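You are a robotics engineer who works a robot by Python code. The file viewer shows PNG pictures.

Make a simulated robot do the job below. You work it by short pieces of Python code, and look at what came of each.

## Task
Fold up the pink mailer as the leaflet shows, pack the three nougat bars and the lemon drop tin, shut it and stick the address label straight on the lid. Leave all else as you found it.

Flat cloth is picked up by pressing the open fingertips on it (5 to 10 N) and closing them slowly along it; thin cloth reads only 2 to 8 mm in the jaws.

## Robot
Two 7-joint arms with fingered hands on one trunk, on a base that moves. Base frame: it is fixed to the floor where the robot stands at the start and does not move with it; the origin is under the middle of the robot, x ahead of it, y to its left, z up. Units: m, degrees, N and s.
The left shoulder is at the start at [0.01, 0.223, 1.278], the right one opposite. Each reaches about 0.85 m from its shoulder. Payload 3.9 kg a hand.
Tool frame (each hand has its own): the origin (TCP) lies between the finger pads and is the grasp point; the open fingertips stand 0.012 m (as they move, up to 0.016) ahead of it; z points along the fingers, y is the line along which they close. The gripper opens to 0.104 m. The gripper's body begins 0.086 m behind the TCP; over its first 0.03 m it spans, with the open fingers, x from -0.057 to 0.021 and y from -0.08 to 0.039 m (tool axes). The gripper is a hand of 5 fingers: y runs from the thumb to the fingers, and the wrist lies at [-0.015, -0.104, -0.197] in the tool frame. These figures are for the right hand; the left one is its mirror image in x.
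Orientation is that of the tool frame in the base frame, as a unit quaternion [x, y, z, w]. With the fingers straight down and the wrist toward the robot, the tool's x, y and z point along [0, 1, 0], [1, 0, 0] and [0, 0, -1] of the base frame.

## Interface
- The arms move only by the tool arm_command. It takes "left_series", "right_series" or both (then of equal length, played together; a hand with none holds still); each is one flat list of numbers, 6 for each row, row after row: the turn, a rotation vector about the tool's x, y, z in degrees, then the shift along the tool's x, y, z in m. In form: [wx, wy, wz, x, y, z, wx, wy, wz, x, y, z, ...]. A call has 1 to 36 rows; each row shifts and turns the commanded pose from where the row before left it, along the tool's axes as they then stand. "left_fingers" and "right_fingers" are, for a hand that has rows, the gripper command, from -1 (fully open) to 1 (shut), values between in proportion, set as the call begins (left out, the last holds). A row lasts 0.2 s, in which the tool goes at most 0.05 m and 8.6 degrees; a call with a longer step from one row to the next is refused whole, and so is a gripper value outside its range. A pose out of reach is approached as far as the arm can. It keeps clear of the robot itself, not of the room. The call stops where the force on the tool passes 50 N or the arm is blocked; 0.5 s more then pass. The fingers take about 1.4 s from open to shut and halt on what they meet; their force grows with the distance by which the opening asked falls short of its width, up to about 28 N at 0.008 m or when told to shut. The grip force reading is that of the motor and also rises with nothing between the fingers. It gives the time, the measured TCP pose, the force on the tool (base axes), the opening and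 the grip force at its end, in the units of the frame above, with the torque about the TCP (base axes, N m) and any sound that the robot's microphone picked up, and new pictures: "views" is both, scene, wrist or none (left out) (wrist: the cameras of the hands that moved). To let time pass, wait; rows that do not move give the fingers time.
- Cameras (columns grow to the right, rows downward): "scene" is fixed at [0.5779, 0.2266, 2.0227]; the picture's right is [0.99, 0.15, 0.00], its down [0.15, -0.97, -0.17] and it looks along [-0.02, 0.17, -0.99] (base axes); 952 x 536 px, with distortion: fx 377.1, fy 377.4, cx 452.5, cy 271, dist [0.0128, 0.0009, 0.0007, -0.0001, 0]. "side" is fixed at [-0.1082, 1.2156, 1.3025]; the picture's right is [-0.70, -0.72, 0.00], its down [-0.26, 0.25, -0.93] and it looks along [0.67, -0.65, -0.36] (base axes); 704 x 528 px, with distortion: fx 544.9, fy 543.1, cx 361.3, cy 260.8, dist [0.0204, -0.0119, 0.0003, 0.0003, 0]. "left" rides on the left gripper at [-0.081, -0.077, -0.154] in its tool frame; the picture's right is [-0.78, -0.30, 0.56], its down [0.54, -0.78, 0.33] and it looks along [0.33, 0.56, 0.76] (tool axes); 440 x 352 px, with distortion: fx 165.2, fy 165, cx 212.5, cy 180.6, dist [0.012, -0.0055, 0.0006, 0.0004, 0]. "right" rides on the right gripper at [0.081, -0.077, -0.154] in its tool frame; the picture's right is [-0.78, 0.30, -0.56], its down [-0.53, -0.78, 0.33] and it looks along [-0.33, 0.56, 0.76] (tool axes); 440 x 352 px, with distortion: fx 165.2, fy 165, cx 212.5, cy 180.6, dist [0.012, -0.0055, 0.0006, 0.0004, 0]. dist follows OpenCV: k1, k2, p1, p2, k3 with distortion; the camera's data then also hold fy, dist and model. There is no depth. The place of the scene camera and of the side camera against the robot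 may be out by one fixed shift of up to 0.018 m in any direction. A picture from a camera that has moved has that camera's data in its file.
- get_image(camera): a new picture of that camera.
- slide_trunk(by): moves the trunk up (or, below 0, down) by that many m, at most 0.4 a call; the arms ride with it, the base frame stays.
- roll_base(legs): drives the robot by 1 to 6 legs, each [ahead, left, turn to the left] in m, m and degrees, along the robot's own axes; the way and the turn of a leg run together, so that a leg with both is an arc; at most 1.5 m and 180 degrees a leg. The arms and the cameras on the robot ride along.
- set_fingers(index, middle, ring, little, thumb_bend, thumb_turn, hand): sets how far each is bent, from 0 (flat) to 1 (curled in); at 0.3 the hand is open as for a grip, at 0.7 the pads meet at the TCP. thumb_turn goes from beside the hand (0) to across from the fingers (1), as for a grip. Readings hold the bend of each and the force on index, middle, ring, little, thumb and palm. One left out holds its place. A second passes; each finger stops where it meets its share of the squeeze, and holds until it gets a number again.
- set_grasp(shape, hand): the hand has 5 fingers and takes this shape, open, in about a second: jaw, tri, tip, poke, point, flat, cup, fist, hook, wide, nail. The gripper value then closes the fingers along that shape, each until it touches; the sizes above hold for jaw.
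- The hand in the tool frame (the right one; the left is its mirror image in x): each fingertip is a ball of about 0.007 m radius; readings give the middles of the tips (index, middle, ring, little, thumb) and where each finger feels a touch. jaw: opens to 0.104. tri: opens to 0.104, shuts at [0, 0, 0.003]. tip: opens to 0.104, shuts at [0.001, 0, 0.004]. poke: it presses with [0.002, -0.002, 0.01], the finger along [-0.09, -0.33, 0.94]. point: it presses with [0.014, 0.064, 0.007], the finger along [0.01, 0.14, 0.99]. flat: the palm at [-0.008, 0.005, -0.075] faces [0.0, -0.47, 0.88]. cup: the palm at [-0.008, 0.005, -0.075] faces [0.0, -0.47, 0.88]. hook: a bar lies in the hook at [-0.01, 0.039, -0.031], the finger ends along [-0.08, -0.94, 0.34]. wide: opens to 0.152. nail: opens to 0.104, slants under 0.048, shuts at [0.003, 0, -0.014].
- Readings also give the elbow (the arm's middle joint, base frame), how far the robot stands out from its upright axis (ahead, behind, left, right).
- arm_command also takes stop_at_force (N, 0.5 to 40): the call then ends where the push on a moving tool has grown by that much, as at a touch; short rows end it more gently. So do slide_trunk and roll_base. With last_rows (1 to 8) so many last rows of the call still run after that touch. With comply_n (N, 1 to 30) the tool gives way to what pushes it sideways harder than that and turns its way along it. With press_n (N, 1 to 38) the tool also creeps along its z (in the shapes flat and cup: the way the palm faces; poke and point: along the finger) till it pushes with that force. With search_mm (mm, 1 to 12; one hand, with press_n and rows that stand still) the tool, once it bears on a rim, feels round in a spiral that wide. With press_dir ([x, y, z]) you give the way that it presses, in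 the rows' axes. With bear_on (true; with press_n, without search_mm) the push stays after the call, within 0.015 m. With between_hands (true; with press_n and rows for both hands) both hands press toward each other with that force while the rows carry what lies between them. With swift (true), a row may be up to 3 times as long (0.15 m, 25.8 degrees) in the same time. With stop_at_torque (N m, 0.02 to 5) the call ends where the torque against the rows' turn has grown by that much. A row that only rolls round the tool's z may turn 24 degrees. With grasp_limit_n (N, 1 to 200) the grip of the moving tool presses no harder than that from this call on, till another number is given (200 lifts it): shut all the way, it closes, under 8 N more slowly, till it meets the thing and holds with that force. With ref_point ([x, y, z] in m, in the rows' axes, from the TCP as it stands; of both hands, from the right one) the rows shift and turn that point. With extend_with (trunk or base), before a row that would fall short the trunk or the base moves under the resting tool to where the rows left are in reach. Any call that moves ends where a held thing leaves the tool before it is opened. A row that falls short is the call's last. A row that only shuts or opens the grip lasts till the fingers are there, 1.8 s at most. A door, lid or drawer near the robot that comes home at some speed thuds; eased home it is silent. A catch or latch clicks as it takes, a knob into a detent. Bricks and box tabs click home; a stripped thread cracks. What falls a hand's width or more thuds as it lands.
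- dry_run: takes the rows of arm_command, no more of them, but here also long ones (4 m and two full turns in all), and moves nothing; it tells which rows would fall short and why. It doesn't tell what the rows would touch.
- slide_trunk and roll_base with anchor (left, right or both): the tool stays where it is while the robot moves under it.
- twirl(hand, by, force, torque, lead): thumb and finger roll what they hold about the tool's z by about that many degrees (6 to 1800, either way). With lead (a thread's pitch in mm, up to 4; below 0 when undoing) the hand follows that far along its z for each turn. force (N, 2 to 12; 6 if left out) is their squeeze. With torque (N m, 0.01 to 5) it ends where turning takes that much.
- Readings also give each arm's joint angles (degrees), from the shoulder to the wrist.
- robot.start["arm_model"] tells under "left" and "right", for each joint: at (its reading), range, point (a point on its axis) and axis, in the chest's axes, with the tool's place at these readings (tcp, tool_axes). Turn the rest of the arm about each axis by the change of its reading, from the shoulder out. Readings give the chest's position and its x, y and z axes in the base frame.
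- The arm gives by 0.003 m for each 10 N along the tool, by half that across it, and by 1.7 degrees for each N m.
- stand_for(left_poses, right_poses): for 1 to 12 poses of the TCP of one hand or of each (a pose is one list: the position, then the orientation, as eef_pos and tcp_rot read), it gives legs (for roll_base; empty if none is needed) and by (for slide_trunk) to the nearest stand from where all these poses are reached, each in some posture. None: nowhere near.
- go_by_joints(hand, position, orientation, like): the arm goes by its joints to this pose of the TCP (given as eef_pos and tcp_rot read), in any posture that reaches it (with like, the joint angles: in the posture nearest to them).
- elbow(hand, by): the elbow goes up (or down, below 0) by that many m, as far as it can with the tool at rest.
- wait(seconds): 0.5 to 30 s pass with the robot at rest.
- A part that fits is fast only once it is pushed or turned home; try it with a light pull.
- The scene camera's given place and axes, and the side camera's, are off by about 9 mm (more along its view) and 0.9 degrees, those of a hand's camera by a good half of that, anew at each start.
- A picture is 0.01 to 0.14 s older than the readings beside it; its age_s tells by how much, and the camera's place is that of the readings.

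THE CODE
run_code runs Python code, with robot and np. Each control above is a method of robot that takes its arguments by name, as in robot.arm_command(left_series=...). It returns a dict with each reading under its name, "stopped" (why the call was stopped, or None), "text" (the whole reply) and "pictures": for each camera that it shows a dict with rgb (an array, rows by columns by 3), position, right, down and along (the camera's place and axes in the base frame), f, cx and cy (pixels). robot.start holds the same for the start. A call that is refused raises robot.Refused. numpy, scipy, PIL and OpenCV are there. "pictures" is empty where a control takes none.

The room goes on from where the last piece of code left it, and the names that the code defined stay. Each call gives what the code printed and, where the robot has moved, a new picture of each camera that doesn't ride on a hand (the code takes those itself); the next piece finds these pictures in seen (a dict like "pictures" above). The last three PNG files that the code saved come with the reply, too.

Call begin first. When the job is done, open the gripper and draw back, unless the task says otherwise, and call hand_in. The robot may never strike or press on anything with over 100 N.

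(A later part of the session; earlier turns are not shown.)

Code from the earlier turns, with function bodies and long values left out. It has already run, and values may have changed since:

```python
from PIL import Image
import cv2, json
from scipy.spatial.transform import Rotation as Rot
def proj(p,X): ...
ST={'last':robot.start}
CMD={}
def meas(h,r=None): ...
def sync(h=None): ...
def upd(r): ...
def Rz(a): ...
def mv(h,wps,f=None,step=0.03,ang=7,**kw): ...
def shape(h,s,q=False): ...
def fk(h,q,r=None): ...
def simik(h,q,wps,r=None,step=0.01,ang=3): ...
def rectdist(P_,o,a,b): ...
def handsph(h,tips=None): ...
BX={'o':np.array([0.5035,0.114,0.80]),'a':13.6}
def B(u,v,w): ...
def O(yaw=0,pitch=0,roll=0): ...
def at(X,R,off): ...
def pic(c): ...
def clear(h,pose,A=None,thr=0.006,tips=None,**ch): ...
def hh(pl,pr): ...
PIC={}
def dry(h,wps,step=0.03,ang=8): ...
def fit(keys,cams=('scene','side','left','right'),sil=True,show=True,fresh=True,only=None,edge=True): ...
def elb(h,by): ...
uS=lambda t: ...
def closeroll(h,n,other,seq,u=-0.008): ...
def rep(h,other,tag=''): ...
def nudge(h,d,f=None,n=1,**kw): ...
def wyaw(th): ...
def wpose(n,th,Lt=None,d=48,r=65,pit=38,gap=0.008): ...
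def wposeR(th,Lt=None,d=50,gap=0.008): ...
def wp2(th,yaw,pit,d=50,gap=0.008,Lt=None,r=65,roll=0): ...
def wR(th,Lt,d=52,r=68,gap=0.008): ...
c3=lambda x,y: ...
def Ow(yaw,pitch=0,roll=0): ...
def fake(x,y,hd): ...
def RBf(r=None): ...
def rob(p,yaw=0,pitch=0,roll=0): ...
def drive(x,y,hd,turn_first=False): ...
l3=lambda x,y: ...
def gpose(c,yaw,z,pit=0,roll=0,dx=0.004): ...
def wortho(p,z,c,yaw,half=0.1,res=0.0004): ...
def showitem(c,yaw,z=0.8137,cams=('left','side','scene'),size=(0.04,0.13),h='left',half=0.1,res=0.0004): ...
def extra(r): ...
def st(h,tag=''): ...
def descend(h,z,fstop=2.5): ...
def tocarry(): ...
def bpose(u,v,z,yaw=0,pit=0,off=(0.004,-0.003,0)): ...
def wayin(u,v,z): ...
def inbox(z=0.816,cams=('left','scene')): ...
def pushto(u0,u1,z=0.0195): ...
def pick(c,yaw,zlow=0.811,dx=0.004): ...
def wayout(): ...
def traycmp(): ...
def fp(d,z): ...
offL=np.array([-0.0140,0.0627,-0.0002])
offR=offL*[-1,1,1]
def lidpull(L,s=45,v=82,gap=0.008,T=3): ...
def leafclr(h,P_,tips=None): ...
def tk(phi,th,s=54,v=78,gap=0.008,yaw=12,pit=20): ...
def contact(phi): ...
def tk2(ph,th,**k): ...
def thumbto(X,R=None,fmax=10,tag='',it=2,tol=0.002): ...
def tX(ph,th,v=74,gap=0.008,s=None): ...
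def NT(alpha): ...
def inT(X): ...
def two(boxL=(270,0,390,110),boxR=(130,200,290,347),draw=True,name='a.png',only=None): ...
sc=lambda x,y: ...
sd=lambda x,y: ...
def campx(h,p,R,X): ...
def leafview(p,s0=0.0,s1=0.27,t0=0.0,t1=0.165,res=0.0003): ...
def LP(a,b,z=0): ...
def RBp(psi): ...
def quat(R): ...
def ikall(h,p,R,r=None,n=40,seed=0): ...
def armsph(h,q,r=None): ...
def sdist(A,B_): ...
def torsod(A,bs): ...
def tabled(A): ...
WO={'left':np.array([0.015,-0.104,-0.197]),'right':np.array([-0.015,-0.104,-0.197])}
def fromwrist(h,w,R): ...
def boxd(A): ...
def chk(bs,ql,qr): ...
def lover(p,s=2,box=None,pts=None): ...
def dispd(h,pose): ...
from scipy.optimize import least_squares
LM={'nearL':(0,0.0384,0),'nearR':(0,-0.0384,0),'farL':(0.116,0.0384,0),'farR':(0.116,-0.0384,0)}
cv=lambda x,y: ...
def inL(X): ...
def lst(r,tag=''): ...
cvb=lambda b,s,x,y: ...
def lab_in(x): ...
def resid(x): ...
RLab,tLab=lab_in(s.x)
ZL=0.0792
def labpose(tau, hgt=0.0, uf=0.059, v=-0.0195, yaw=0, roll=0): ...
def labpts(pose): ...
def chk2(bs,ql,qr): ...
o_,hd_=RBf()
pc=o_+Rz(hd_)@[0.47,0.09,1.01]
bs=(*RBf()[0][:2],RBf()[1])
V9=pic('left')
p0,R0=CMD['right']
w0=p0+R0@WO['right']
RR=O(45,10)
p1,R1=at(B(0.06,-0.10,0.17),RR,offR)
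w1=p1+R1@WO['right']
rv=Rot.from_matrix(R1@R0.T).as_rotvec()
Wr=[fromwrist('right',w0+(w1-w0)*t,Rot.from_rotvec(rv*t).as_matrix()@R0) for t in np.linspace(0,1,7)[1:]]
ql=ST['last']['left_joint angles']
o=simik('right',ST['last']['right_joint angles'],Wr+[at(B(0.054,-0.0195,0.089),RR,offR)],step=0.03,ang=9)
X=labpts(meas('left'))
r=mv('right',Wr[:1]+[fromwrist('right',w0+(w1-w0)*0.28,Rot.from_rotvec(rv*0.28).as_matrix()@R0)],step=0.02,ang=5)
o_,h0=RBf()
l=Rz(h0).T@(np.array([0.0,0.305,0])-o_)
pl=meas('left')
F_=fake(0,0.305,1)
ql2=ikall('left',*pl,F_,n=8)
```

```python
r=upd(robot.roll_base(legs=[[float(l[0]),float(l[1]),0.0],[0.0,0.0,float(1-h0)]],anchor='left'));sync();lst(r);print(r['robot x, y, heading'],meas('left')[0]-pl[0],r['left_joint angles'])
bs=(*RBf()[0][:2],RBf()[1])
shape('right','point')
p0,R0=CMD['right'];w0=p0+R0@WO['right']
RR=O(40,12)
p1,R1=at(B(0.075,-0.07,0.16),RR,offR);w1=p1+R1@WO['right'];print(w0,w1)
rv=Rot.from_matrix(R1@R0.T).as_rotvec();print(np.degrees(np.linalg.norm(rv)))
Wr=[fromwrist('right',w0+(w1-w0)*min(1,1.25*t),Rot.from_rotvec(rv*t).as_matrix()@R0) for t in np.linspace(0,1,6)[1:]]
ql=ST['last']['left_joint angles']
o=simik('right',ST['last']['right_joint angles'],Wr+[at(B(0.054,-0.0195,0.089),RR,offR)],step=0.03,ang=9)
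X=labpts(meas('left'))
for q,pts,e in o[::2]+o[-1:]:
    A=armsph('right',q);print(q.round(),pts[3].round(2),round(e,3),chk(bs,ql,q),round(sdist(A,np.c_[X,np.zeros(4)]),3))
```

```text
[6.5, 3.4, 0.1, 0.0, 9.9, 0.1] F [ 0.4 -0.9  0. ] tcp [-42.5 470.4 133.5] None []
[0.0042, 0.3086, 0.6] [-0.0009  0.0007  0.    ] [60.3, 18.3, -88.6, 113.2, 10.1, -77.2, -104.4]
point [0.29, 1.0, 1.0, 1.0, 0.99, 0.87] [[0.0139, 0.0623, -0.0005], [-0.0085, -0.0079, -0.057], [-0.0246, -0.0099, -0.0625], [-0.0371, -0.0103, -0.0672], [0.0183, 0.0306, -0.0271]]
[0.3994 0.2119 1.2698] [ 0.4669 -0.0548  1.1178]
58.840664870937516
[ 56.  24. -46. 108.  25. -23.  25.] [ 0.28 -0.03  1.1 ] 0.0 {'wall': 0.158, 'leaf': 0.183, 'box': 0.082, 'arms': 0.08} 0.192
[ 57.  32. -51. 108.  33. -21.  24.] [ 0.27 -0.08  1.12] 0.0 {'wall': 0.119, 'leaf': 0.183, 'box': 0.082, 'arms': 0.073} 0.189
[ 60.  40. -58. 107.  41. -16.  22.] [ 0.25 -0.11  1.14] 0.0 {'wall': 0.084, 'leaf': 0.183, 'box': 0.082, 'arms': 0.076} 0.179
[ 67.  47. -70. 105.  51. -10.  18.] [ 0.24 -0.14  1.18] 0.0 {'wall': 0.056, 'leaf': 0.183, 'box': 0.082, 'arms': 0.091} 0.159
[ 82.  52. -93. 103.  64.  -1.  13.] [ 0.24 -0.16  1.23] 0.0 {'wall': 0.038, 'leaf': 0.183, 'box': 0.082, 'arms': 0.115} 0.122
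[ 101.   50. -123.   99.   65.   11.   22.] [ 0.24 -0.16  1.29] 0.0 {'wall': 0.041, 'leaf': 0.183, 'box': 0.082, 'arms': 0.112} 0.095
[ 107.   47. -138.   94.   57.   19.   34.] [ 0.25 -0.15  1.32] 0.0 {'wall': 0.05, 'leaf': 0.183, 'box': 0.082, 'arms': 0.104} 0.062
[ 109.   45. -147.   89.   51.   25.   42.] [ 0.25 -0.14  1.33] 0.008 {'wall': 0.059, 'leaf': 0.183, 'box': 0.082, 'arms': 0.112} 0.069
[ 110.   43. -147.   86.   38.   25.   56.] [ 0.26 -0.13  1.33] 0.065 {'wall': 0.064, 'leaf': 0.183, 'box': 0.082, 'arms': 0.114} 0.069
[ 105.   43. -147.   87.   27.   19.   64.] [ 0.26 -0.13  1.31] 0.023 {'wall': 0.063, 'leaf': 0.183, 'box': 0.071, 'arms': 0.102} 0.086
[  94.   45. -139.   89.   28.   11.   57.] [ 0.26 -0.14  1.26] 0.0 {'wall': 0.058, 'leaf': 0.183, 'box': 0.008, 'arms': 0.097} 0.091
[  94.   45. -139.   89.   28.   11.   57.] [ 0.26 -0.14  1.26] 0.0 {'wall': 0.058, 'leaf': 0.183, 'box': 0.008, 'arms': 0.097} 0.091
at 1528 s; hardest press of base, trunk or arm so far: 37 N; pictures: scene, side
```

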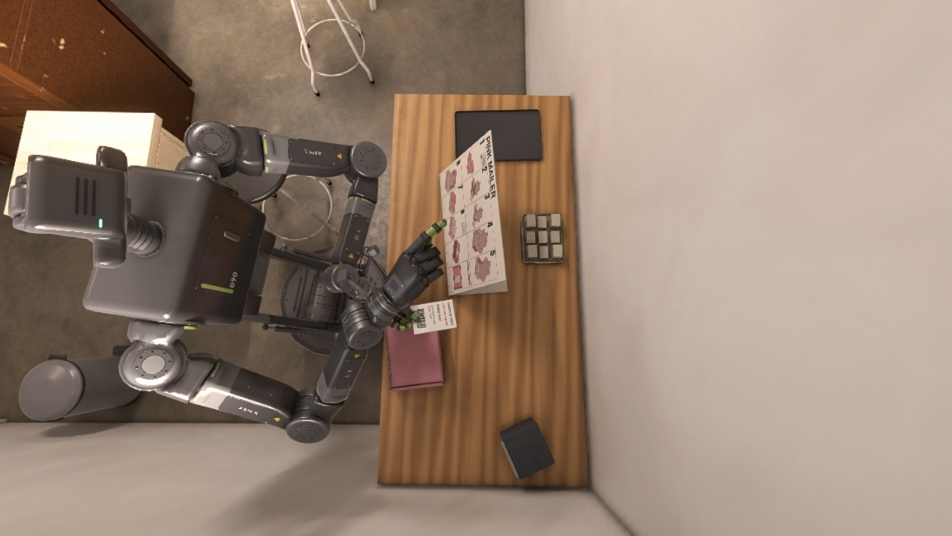

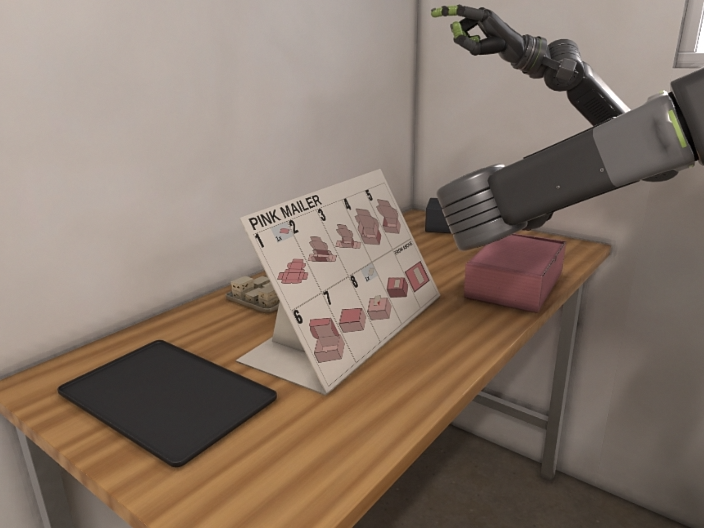

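```python
sol=ikall('right',p1,R1,None,n=60)
q0=np.array(ST['last']['right_joint angles'])
sol=[s for s in sol if s[0][5]<0 and abs(s[0][4])<120];sol.sort(key=lambda s:s[1][3][2])
for s in sol[:8]: print(s[0].round(),s[1][3].round(2),chk(bs,ql,s[0]))
```

```text
[  33.    4.   22.   85.   39. -100.  -63.] [0.21 0.06 1.  ] {'wall': 0.119, 'leaf': 0.183, 'box': 0.079, 'arms': 0.124}
[ 30.  16.   8.  85.  54. -91. -54.] [ 0.19 -0.01  1.  ] {'wall': 0.119, 'leaf': 0.183, 'box': 0.079, 'arms': 0.124}
[ 30.  18.   6.  85.  56. -89. -53.] [ 0.19 -0.02  1.  ] {'wall': 0.119, 'leaf': 0.183, 'box': 0.079, 'arms': 0.124}
[  34.    1.   25.   85.   36. -102.  -66.] [0.22 0.07 1.  ] {'wall': 0.119, 'leaf': 0.183, 'box': 0.079, 'arms': 0.124}
[ 29.  24.  -2.  85.  63. -83. -49.] [ 0.18 -0.05  1.01] {'wall': 0.119, 'leaf': 0.183, 'box': 0.079, 'arms': 0.124}
[  40.   -8.   38.   85.   22. -108.  -76.] [0.24 0.12 1.02] {'wall': 0.119, 'leaf': 0.183, 'box': 0.079, 'arms': 0.102}
[ 32.  37. -18.  85.  75. -70. -44.] [ 0.18 -0.11  1.05] {'wall': 0.101, 'leaf': 0.183, 'box': 0.079, 'arms': 0.124}
[ 32.  37. -19.  85.  76. -69. -44.] [ 0.18 -0.11  1.05] {'wall': 0.098, 'leaf': 0.183, 'box': 0.079, 'arms': 0.124}
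at 1528 s; hardest press of base, trunk or arm so far: 37 N; pictures: none, as the robot has not moved
```

```python
qT=sol[2][0]
qm=q0+(qT-q0)*0.35;qm[5]=-70
Q=[q0+(qm-q0)*t for t in (0.33,0.66,1)]+[qm+(qT-qm)*t for t in (0.25,0.5,0.75,1)]
Wr=[fk('right',q)[:2] for q in Q];Wr[-1]=(p1,R1)
o=simik('right',q0,Wr,step=0.03,ang=9)
for q,pts,e in o[::2]+o[-1:]:
    A=armsph('right',q);print(q.round(),pts[3].round(2),round(e,3),chk(bs,ql,q),round(sdist(A,np.c_[X,np.zeros(4)]),3))
```

```text
[ 56.  21. -44. 108.  22. -27.  26.] [ 0.28 -0.02  1.1 ] 0.0 {'wall': 0.173, 'leaf': 0.183, 'box': 0.082, 'arms': 0.089} 0.19
[ 56.  23. -45. 106.  23. -34.  26.] [ 0.28 -0.03  1.1 ] 0.0 {'wall': 0.162, 'leaf': 0.183, 'box': 0.082, 'arms': 0.092} 0.192
[ 57.  26. -46. 105.  25. -39.  26.] [ 0.28 -0.04  1.11] 0.0 {'wall': 0.149, 'leaf': 0.183, 'box': 0.082, 'arms': 0.096} 0.194
[ 59.  28. -48. 104.  28. -45.  25.] [ 0.28 -0.06  1.12] 0.0 {'wall': 0.135, 'leaf': 0.183, 'box': 0.082, 'arms': 0.099} 0.195
[ 60.  32. -51. 102.  34. -50.  22.] [ 0.27 -0.07  1.13] 0.0 {'wall': 0.119, 'leaf': 0.156, 'box': 0.082, 'arms': 0.103} 0.156
[ 62.  35. -53. 100.  42. -56.  18.] [ 0.27 -0.09  1.14] 0.0 {'wall': 0.104, 'leaf': 0.142, 'box': 0.082, 'arms': 0.108} 0.113
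[ 61.  39. -54.  98.  50. -54.  11.] [ 0.26 -0.11  1.14] 0.0 {'wall': 0.088, 'leaf': 0.155, 'box': 0.082, 'arms': 0.119} 0.089
[ 59.  43. -55.  95.  61. -52.   1.] [ 0.24 -0.13  1.14] 0.0 {'wall': 0.072, 'leaf': 0.176, 'box': 0.082, 'arms': 0.128} 0.06
[ 56.  47. -55.  91.  74. -49. -15.] [ 0.22 -0.15  1.14] 0.0 {'wall': 0.056, 'leaf': 0.183, 'box': 0.082, 'arms': 0.119} 0.063
[ 51.  51. -54.  88.  89. -48. -33.] [ 0.2  -0.16  1.13] 0.0 {'wall': 0.044, 'leaf': 0.183, 'box': 0.082, 'arms': 0.122} 0.099
[ 48.  53. -52.  85.  96. -49. -42.] [ 0.19 -0.17  1.13] 0.0 {'wall': 0.04, 'leaf': 0.183, 'box': 0.079, 'arms': 0.124} 0.107
at 1528 s; hardest press of base, trunk or arm so far: 37 N; pictures: none, as the robot has not moved
```

```python
def cur(): return chk((*RBf()[0][:2],RBf()[1]),ST['last']['left_joint angles'],ST['last']['right_joint angles'])
r=mv('right',Wr[:3],step=0.025,ang=6);print(cur())
r=elb('right',-0.07);print(cur())
r=mv('right',Wr[3:5],step=0.02,ang=6);print(cur())
if r['right_elbow'][2]>1.06: r=elb('right',-0.04);print(cur())
r=mv('right',Wr[5:]+[(None,None,2)],step=0.02,ang=6);print(cur(),r['right_elbow'])
if cur()['wall']<0.1: r=elb('right',-0.03);print(cur())
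fit('x y a',sil=False)
```

```text
t=1531.2   R tcpB=[0.143 0.006 0.303] idxB=[0.191  0.0406 0.3265] F=[ 0.7 -0.8  0.8] ff=[0.0, 0.1, 0.0, 0.1, 0.0, 0.0] q=[ 61  35 -53  99  43 -56  17] elw=0.17
{'wall': 0.105, 'leaf': 0.142, 'box': 0.082, 'arms': 0.112}
t=1532.3   R tcpB=[0.143 0.006 0.305] idxB=[0.191  0.0406 0.3278] F=[-0.3 -0.4 -0.7] ff=[0.0, 0.1, 0.0, 0.0, 0.0, 0.0] q=[ 49  22 -31  99  37 -67   1] elw=0.23
   elbow [0.2577, -0.0274, 1.0753]
{'wall': 0.164, 'leaf': 0.142, 'box': 0.082, 'arms': 0.112}
t=1534.3   R tcpB=[ 0.102 -0.07   0.221] idxB=[ 0.1488 -0.0287  0.2335] F=[0.3 0.1 1.3] ff=[0.0, 0.1, 0.0, 0.1, 0.0, 0.1] q=[ 44  33 -29  92  56 -66 -17] elw=0.19
{'wall': 0.116, 'leaf': 0.184, 'box': 0.082, 'arms': 0.126}
t=1535.2   R tcpB=[ 0.101 -0.069  0.221] idxB=[ 0.1478 -0.0278  0.2343] F=[ 0.6  0.9 -0.6] ff=[0.0, 0.1, 0.0, 0.0, 0.0, 0.1] q=[ 39  21 -14  92  47 -77 -25] elw=0.24
   elbow [0.2244, -0.0274, 1.0383]
{'wall': 0.17, 'leaf': 0.183, 'box': 0.081, 'arms': 0.127}
t=1536.9   R tcpB=[ 0.037 -0.121  0.144] idxB=[ 0.075  -0.0713  0.1575] F=[-0.4  0.  -0.6] ff=[0.0, 0.1, 0.1, 0.0, 0.0, 0.1] q=[ 30  28  -7  85  67 -79 -48] elw=0.21
{'wall': 0.118, 'leaf': 0.183, 'box': 0.077, 'arms': 0.127} [0.1751, -0.066, 1.0261]
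fit (1359, 0.54) [0.4673 0.1723 0.8   ] 15.92 {'F': 91.0, 'B': 89.3, 'L': 90.7, 'T': 90.0, 'EFL': 90.0, 'EFR': 90.0, 'EBL': 90.0, 'EBR': 90.0, 'SL': 90.0, 'SR': 90.0, 'ML': 90.0, 'MR': 90.0, 'IL': 90.0, 'IR': 90.0, 'WL': 106.8, 'WR': 104.7}
at 1537 s; hardest press of base, trunk or arm so far: 37 N; pictures: scene, side, a.png
```

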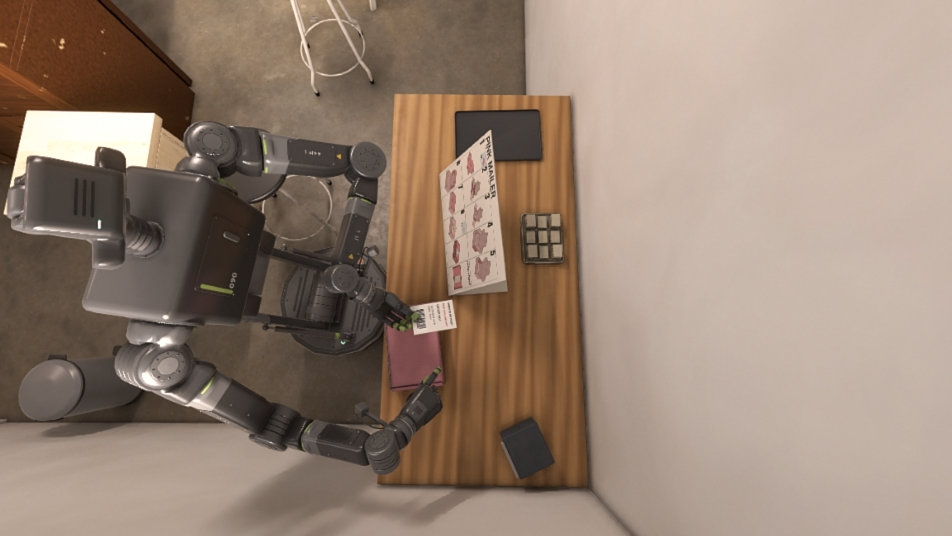

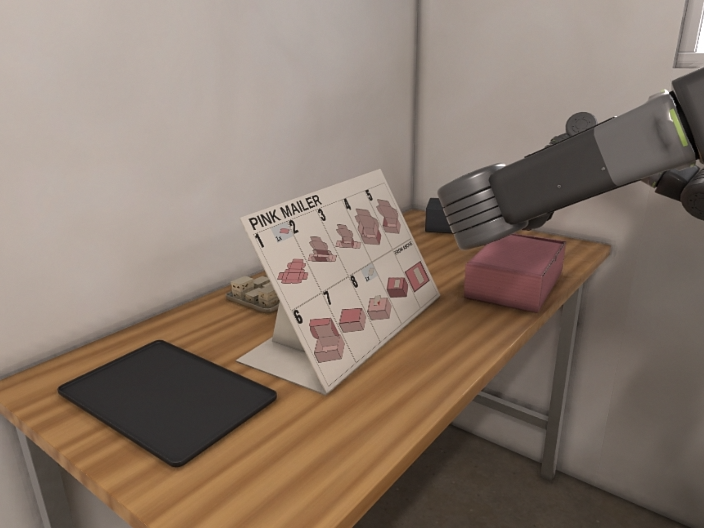

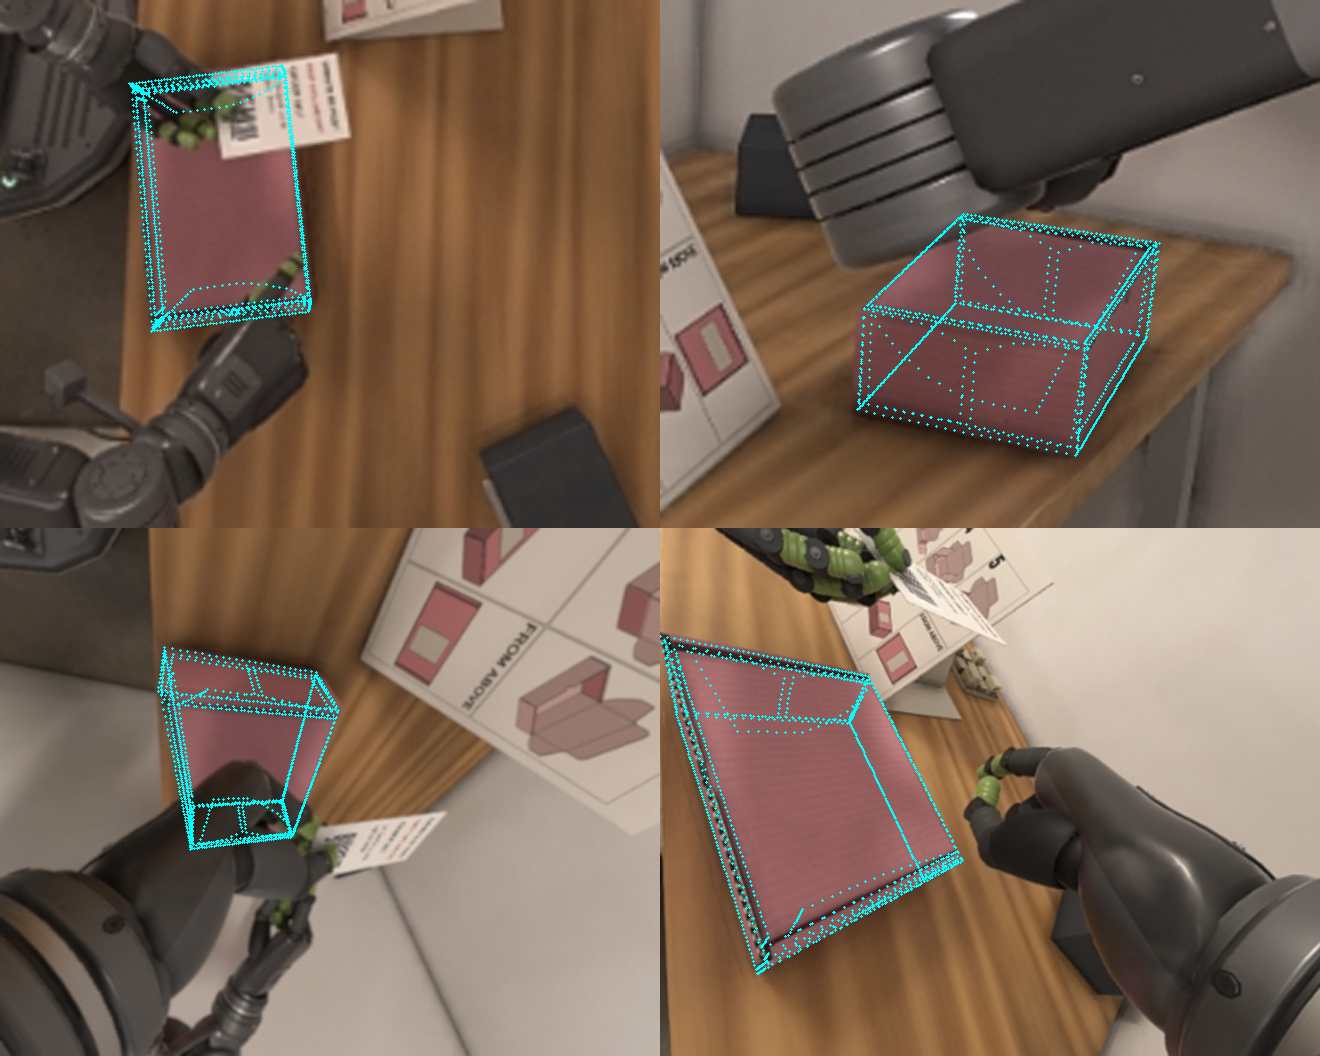

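```python
Wl=[labpose(12,0.085,uf=0.065,v=0.03),labpose(24,0.045),labpose(24,0.02)]
o=simik('left',ST['last']['left_joint angles'],Wl)
for q,pts,e in o[::4]+o[-1:]: print(q.round(),round(e,4),chk(bs,q,ST['last']['right_joint angles']))
r=mv('left',Wl+[(None,None,3)],step=0.008,ang=2.5);lst(r)
def lookL(name='a.png',draw=True):
    for c in ('scene','side','left','right'): PIC[c]=pic(c)
    X=labpts(meas('left'));T=[B(u,v,ZL) for u in (-0.057,0.059) for v in (-0.0195-0.0384,-0.0195+0.0384)]
    Cn=[B(u,v,0.079) for u in (-0.077,0.078) for v in (-0.1215,0.1215)]
    ims=[]
    for c,bx,s_ in (('scene',(365,295,475,400),7),('side',(450,190,604,337),5),('left',(150,130,342,313),4),('right',(20,70,212,253),4)):
        im=lover(PIC[c],s_,bx,list(X) if draw else [])
        if draw:
            for P_,col in ((T,(255,255,0)),(Cn,(0,255,0))):
                for Y in P_:
                    uv=(proj(PIC[c],Y)[0]-bx[:2]+0.5)*s_-0.5;cv2.circle(im,tuple(int(round(v)) for v in uv),2,col,-1)
        ims.append(np.pad(im,((0,735-im.shape[0]),(0,770-im.shape[1]),(0,0))))
    Image.fromarray(np.vstack([np.hstack(ims[:2]),np.hstack(ims[2:])])).save(name)
lookL()
```

```text
[  60.   17.  -89.  113.   11.  -78. -104.] 0.0 {'wall': 0.118, 'leaf': 0.191, 'box': 0.077, 'arms': 0.126}
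[  59.   14.  -88.  113.   16.  -81. -104.] 0.0 {'wall': 0.118, 'leaf': 0.219, 'box': 0.072, 'arms': 0.129}
[  58.   10.  -87.  113.   21.  -83. -104.] 0.0 {'wall': 0.118, 'leaf': 0.243, 'box': 0.065, 'arms': 0.134}
[  58.    5.  -84.  104.   29.  -79. -106.] 0.0 {'wall': 0.118, 'leaf': 0.243, 'box': 0.058, 'arms': 0.11}
[  57.    3.  -83.   98.   32.  -75. -108.] 0.0 {'wall': 0.118, 'leaf': 0.243, 'box': 0.038, 'arms': 0.1}
[  56.    3.  -84.   98.   31.  -74. -108.] 0.0 {'wall': 0.118, 'leaf': 0.243, 'box': 0.03, 'arms': 0.102}
t=1542.7   L tcpB=[-0.038 -0.01   0.142] idxB=[-0.0318 -0.0072  0.1335] F=[-0.1 -0.2  0.1] ff=[7.1, 4.1, 0.0, 0.1, 11.3, 0.1] q=[  57    3  -84   97   32  -74 -108]
 [7.1, 4.1, 0.0, 0.1, 11.3, 0.1] F [-0.2 -0.1  0.1] tcp [-134.8  408.7   67. ] None []
at 1543 s; hardest press of base, trunk or arm so far: 37 N; pictures: scene, side, a.png
```

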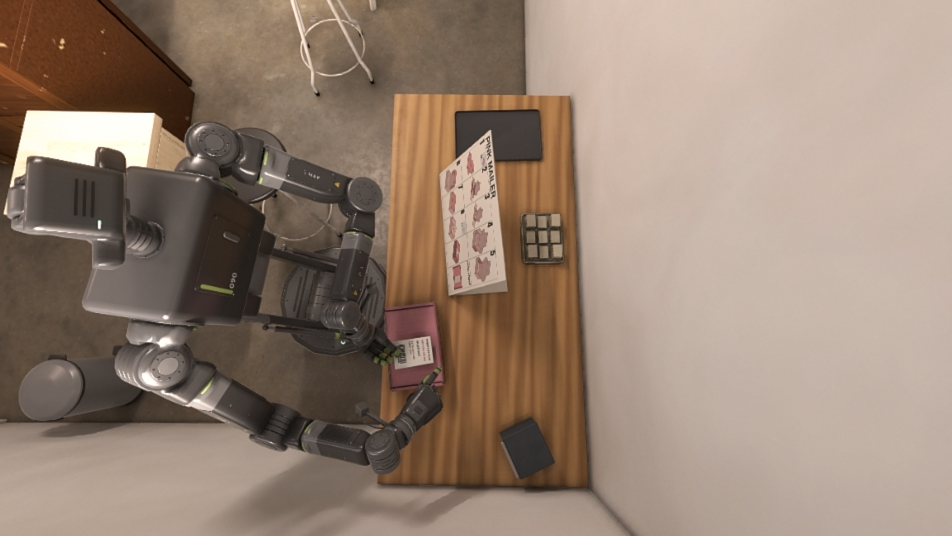

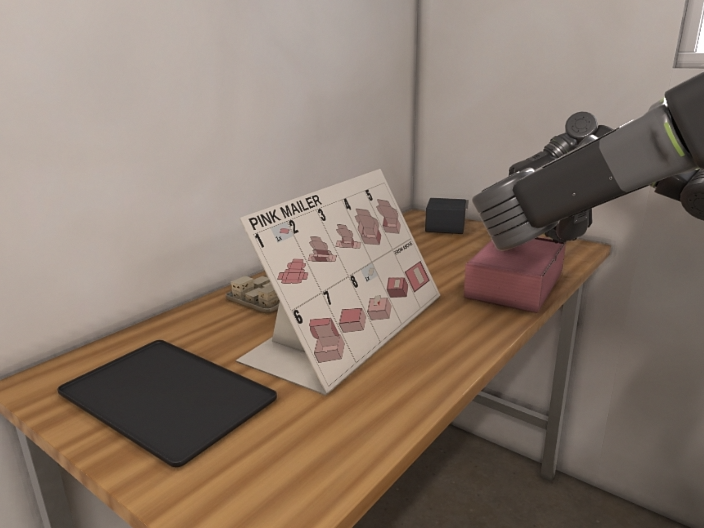

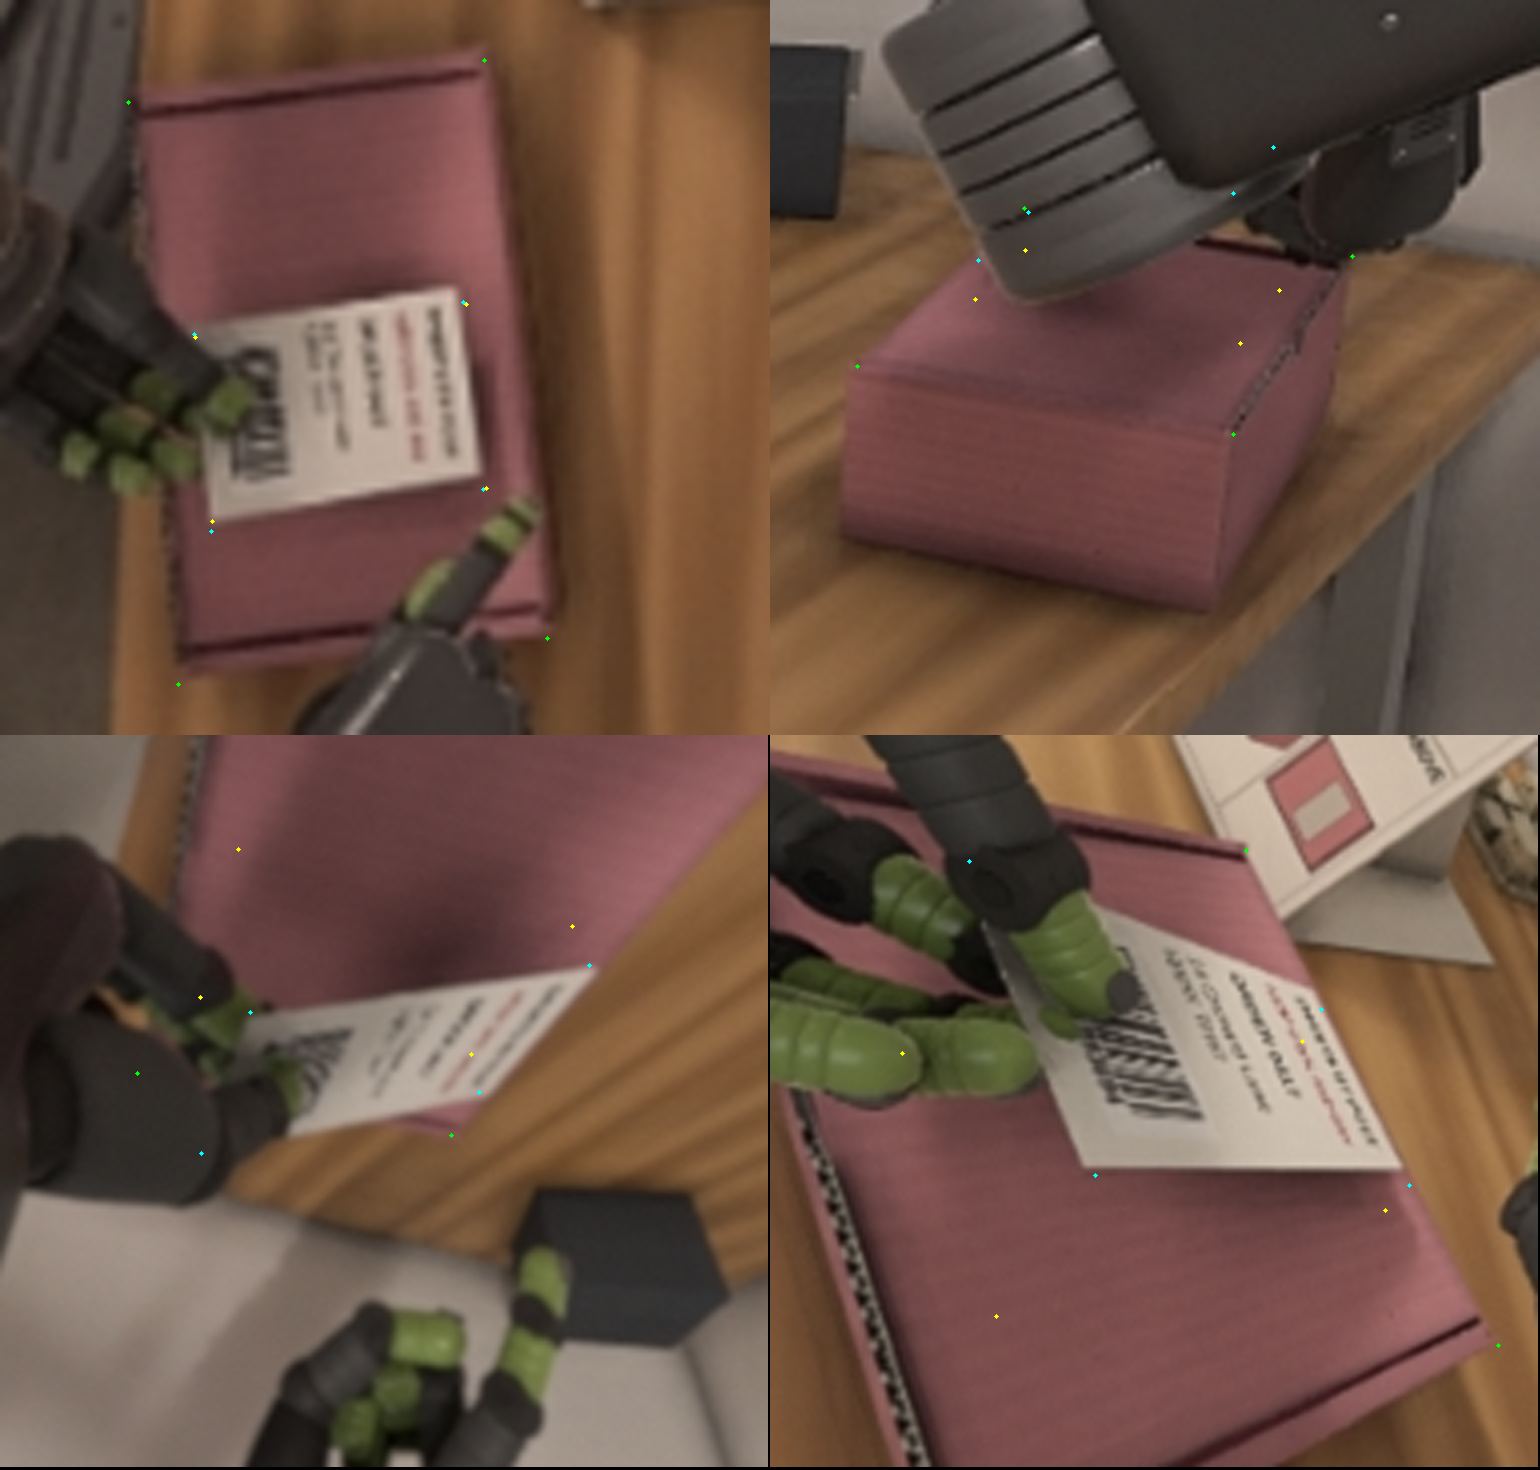

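```python
CB={'RL':(0.078,0.1215,0.079),'RR':(0.078,-0.1215,0.079),'FR':(-0.077,-0.1215,0.079),'FL':(-0.077,0.1215,0.079)}
cs=lambda x,y:cvb((365,295),7,x,y);cr=lambda x,y:cvb((20,70),4,x-770,y-735);cl=lambda x,y:cvb((150,130),4,x,y-735)
OB=[('scene','farL',cs(456,286)),('scene','farR',cs(482,473)),('scene','nearR',cs(212,522)),('scene','RL',cs(487,48)),('scene','RR',cs(548,630)),('scene','FR',cs(181,673)),('scene','FL',cs(129,93)),
    ('right','nearR',cr(1084,1167)),('right','farR',cr(1401,1168)),('right','farL',cr(1312,989)),('right','RL',cr(1247,845)),('right','RR',cr(1494,1337)),
    ('left','farL',cl(597,966)),('left','farR',cl(482,1092)),('left','nearL',cl(253,1014)),('left','RR',cl(458,1130))]
def jointfit(OB,verbose=True):
    pT,RT=meas('left');ci={'scene':0,'right':1,'left':2}
    def un(x): return Rot.from_rotvec(np.radians(x[3:6])).as_matrix()@RLab, tLab+x[:3], BX['o']+[x[6],x[7],0], BX['a']+x[8]
    def res(x):
        Rl,tl,o,a=un(x);out=[]
        for c,k,uv in OB:
            X=pT+RT@(Rl@np.array(LM[k])+tl) if k in LM else o+Rz(a)@np.array(CB[k])
            out+=list((proj(PIC[c],X+x[9+3*ci[c]:12+3*ci[c]])[0]-uv)/(0.4 if c=='scene' else 0.8))
        return np.r_[out,np.dot(np.array([0,0.0005,0.003])-tl,Rl[:,2])/0.0007,x[9:12]/0.004,x[12:15]/0.003,x[15:18]/0.0015]
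    s=least_squares(res,np.zeros(18),x_scale=[1e-3]*3+[1]*3+[1e-3]*2+[1]+[1e-3]*9)
    Rl,tl,o,a=un(s.x)
    if verbose: print(s.x.round(4),s.fun.round(1))
    X=np.array([pT+RT@(Rl@np.array(v)+tl) for v in LM.values()]);print('corners',dict(zip(LM,(((X-o)@Rz(a))*1000).round(1).tolist())))
    E=Rot.from_matrix(Rz(a).T@RT@Rl).as_euler('ZYX',degrees=True);print('yaw,tilt,roll',E.round(2))
    return Rl,tl,o,a
Rl,tl,o2,a2=jointfit(OB)
```

```text
[-0.0002  0.0002 -0.0005 -0.1252 -1.6909  1.3899  0.0018  0.0019 -0.0838 -0.0015  0.0024  0.0006 -0.0019  0.0018 -0.0001  0.0011 -0.0007 -0.0008] [ 0.9  0.3 -0.2  0.1 -0.8  0.1 -0.2  0.8  0.4 -0.8 -0.4  0.1  0.4 -0.3 -0.1 -0.3  0.3  0.5  0.5  0.6 -0.4 -0.1  0.1 -0.2  0.2 -0.5  1.6 -1.  -1.2  0.1 -0.5
  1.5 -0.3 -0.4  0.6  0.1 -0.6  0.6 -0.   0.7 -0.5 -0.5]
corners {'nearL': [-50.2, 18.9, 146.9], 'nearR': [-48.9, -57.8, 144.5], 'farL': [56.4, 22.2, 101.3], 'farR': [57.7, -54.6, 98.8]}
yaw,tilt,roll [ 1.75 23.18  1.98]
at 1543 s; hardest press of base, trunk or arm so far: 37 N; pictures: none, as the robot has not moved
```

```python
RLab,tLab=Rl,tl;BX['o']=o2;BX['a']=a2
print(clear('left',labpose(23,0),thr=0.01))
r=mv('left',[labpose(23,0.009),(None,None,4)],step=0.004,ang=1.5,stop_at_force=2);lst(r)
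lookL(draw=False)
Image.fromarray(lover(PIC['right'],3,None,[])).save('b.png')
```

```text
{'F:idx': 9, 'F:mid': 3, 'L:idx': 6, 'L:mid': 4, 'T:idx': 8, 'T:mid': 4}
t=1544.4   L tcpB=[-0.038 -0.012  0.13 ] idxB=[-0.032  -0.0096  0.1207] F=[0.1 0.1 0.2] ff=[7.1, 3.6, 0.2, 0.1, 10.9, 0.1] q=[  55    4  -85   96   30  -70 -109]
 [7.1, 3.6, 0.2, 0.1, 10.9, 0.1] F [0.2 0.  0.2] tcp [-133.2  407.5   54.3] None []
at 1544 s; hardest press of base, trunk or arm so far: 37 N; pictures: scene, side, a.png, b.png
```

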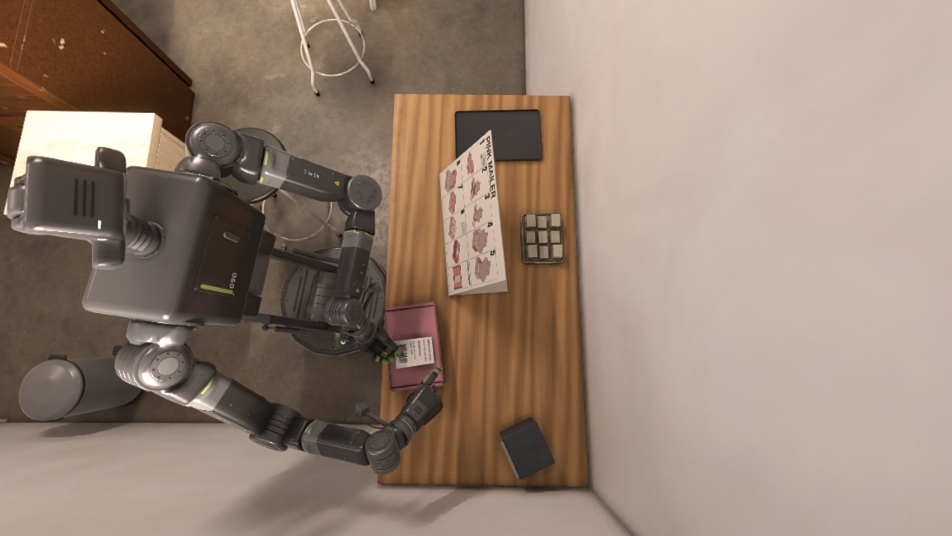

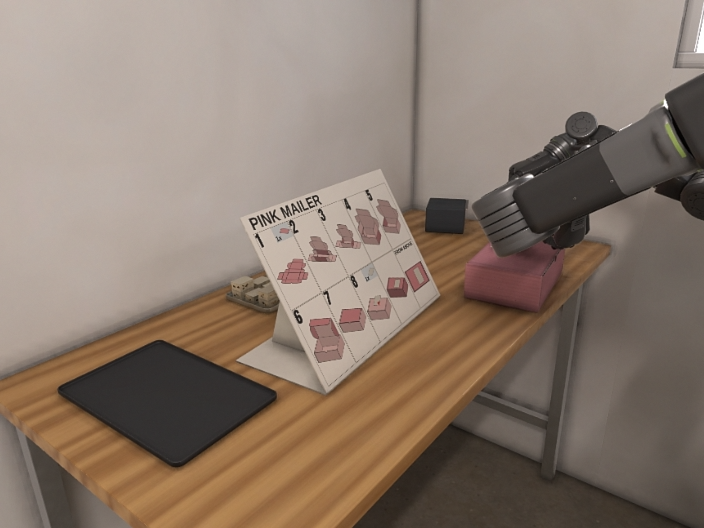

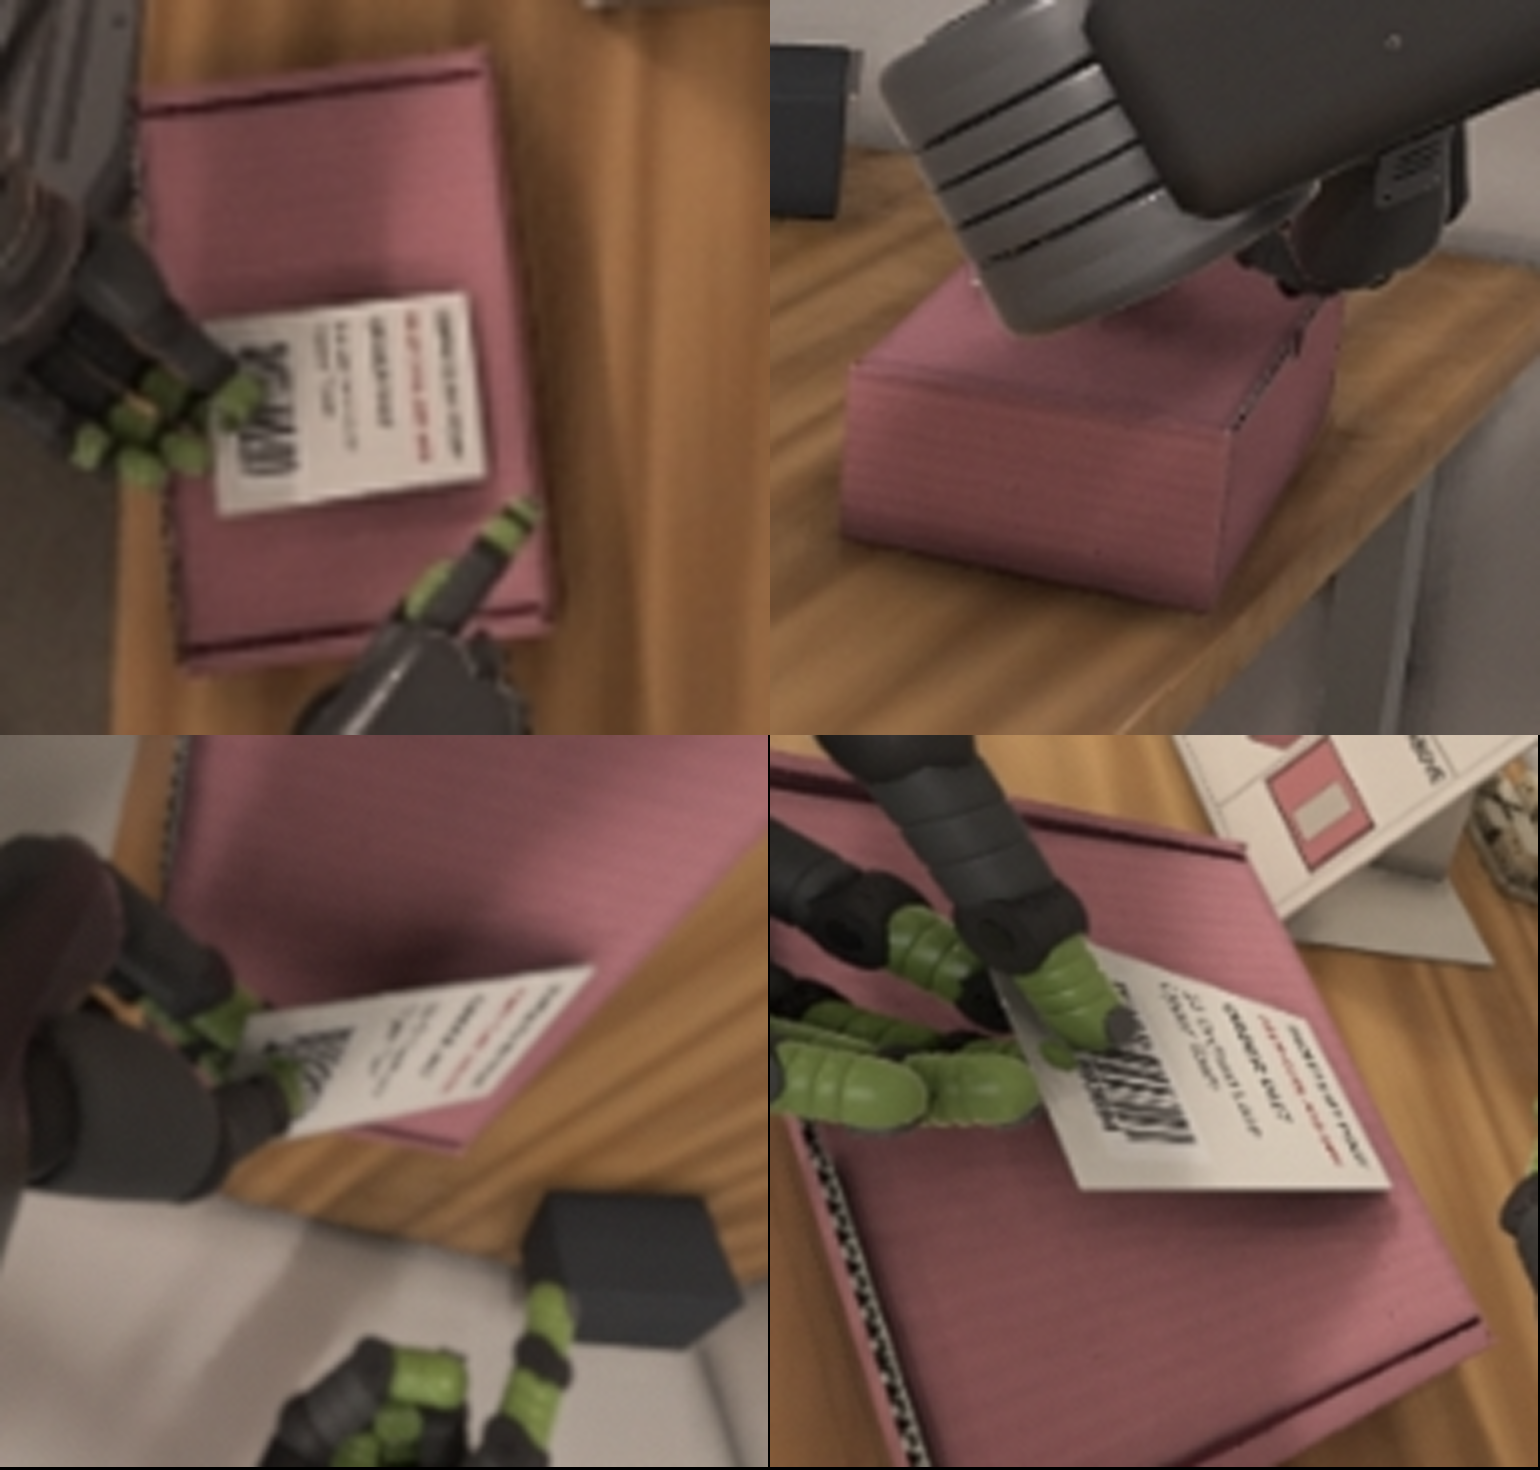

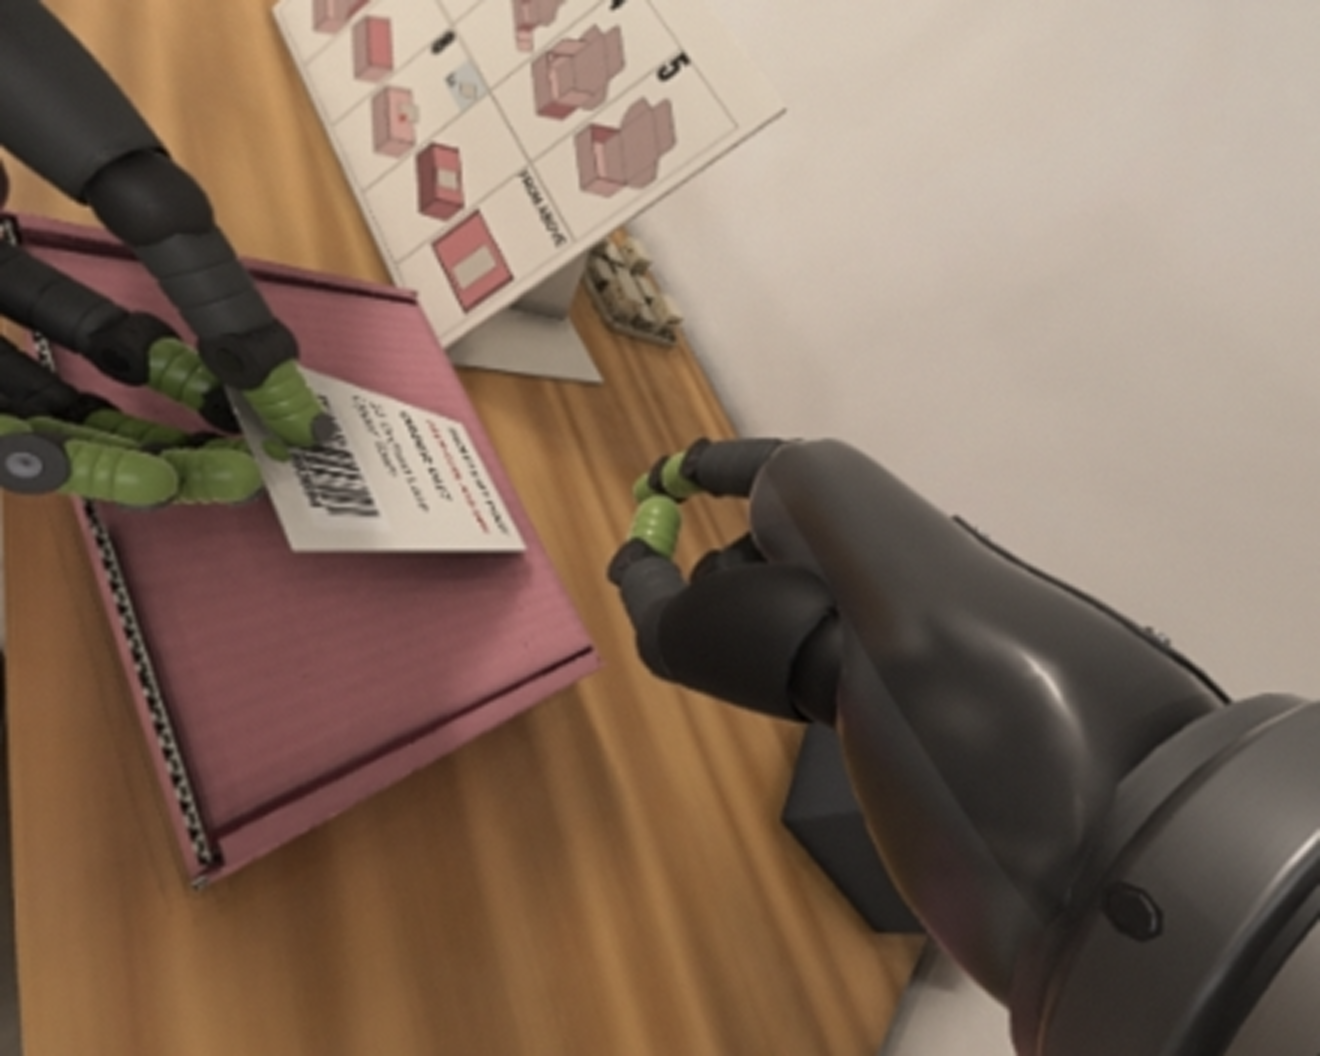

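```python
OB=[('scene','farL',cs(467,291)),('scene','farR',cs(488,476)),('scene','nearR',cs(220,517)),('scene','RL',cs(487,48)),('scene','RR',cs(548,630)),('scene','FR',cs(181,673)),('scene','FL',cs(129,93)),
    ('right','nearR',cr(1080,1190)),('right','farR',cr(1392,1189)),('right','farL',cr(1304,1018)),('right','RL',cr(1247,845)),('right','RR',cr(1494,1337)),('right','FR',cvb((0,0),3,196,876)),
    ('left','farL',cl(597,966)),('left','farR',cl(483,1095)),('left','nearL',cl(253,1014)),('left','RR',cl(465,1152))]
Rl,tl,o2,a2=jointfit(OB)
Pr=at(B(0.055,-0.0195,0.089),RR,offR)
print(hh(labpose(23,0),Pr),clear('right',Pr,thr=0.015))
S,nm=handsph('right');W=S[:,:3]@Pr[1].T+Pr[0];P_=labpose(23,0);Xl=labpts(P_)
d=rectdist(W,Xl[1],Xl[0]-Xl[1],Xl[3]-Xl[1])-S[:,3]
print({k:round(min(x for x,n in zip(d,nm) if n==k),4) for k in set(nm)})
```

```text
[-0.0007  0.0001 -0.0004  0.4365  0.1607 -1.4631 -0.0009 -0.0003 -0.2465 -0.0008  0.0028  0.0006 -0.003   0.0011  0.0014  0.0007 -0.0007 -0.0003] [ 0.3  0.5  0.3  0.4 -0.1  0.3  0.1  0.8 -0.1 -0.7 -1.1 -0.3  0.7 -0.8 -0.8 -0.6  0.3  0.3  0.3  0.8 -1.  -0.8 -0.4  0.7  1.3  0.1  0.3 -0.7  2.  -0.8 -0.9
  0.9 -1.5  0.1  0.1 -0.2  0.7  0.2 -1.   0.4  0.5  0.5 -0.5 -0.2]
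corners {'nearL': [-46.9, 19.1, 132.4], 'nearR': [-46.0, -57.7, 133.7], 'farL': [59.4, 19.6, 86.1], 'farR': [60.3, -57.2, 87.5]}
yaw,tilt,roll [ 0.25 23.5  -1.07]
0.047 {'L:idx': 2, 'L:ring': 14, 'L:mid': 9}
{'wrist': np.float64(0.0853), 'palm': np.float64(0.0332), 'idx': np.float64(0.0005), 'lit': np.float64(0.0418), 'ring': np.float64(0.0252), 'cam': np.float64(0.0995), 'mid': np.float64(0.0073), 'thumb': np.float64(0.0064)}
at 1544 s; hardest press of base, trunk or arm so far: 37 N; pictures: none, as the robot has not moved
```

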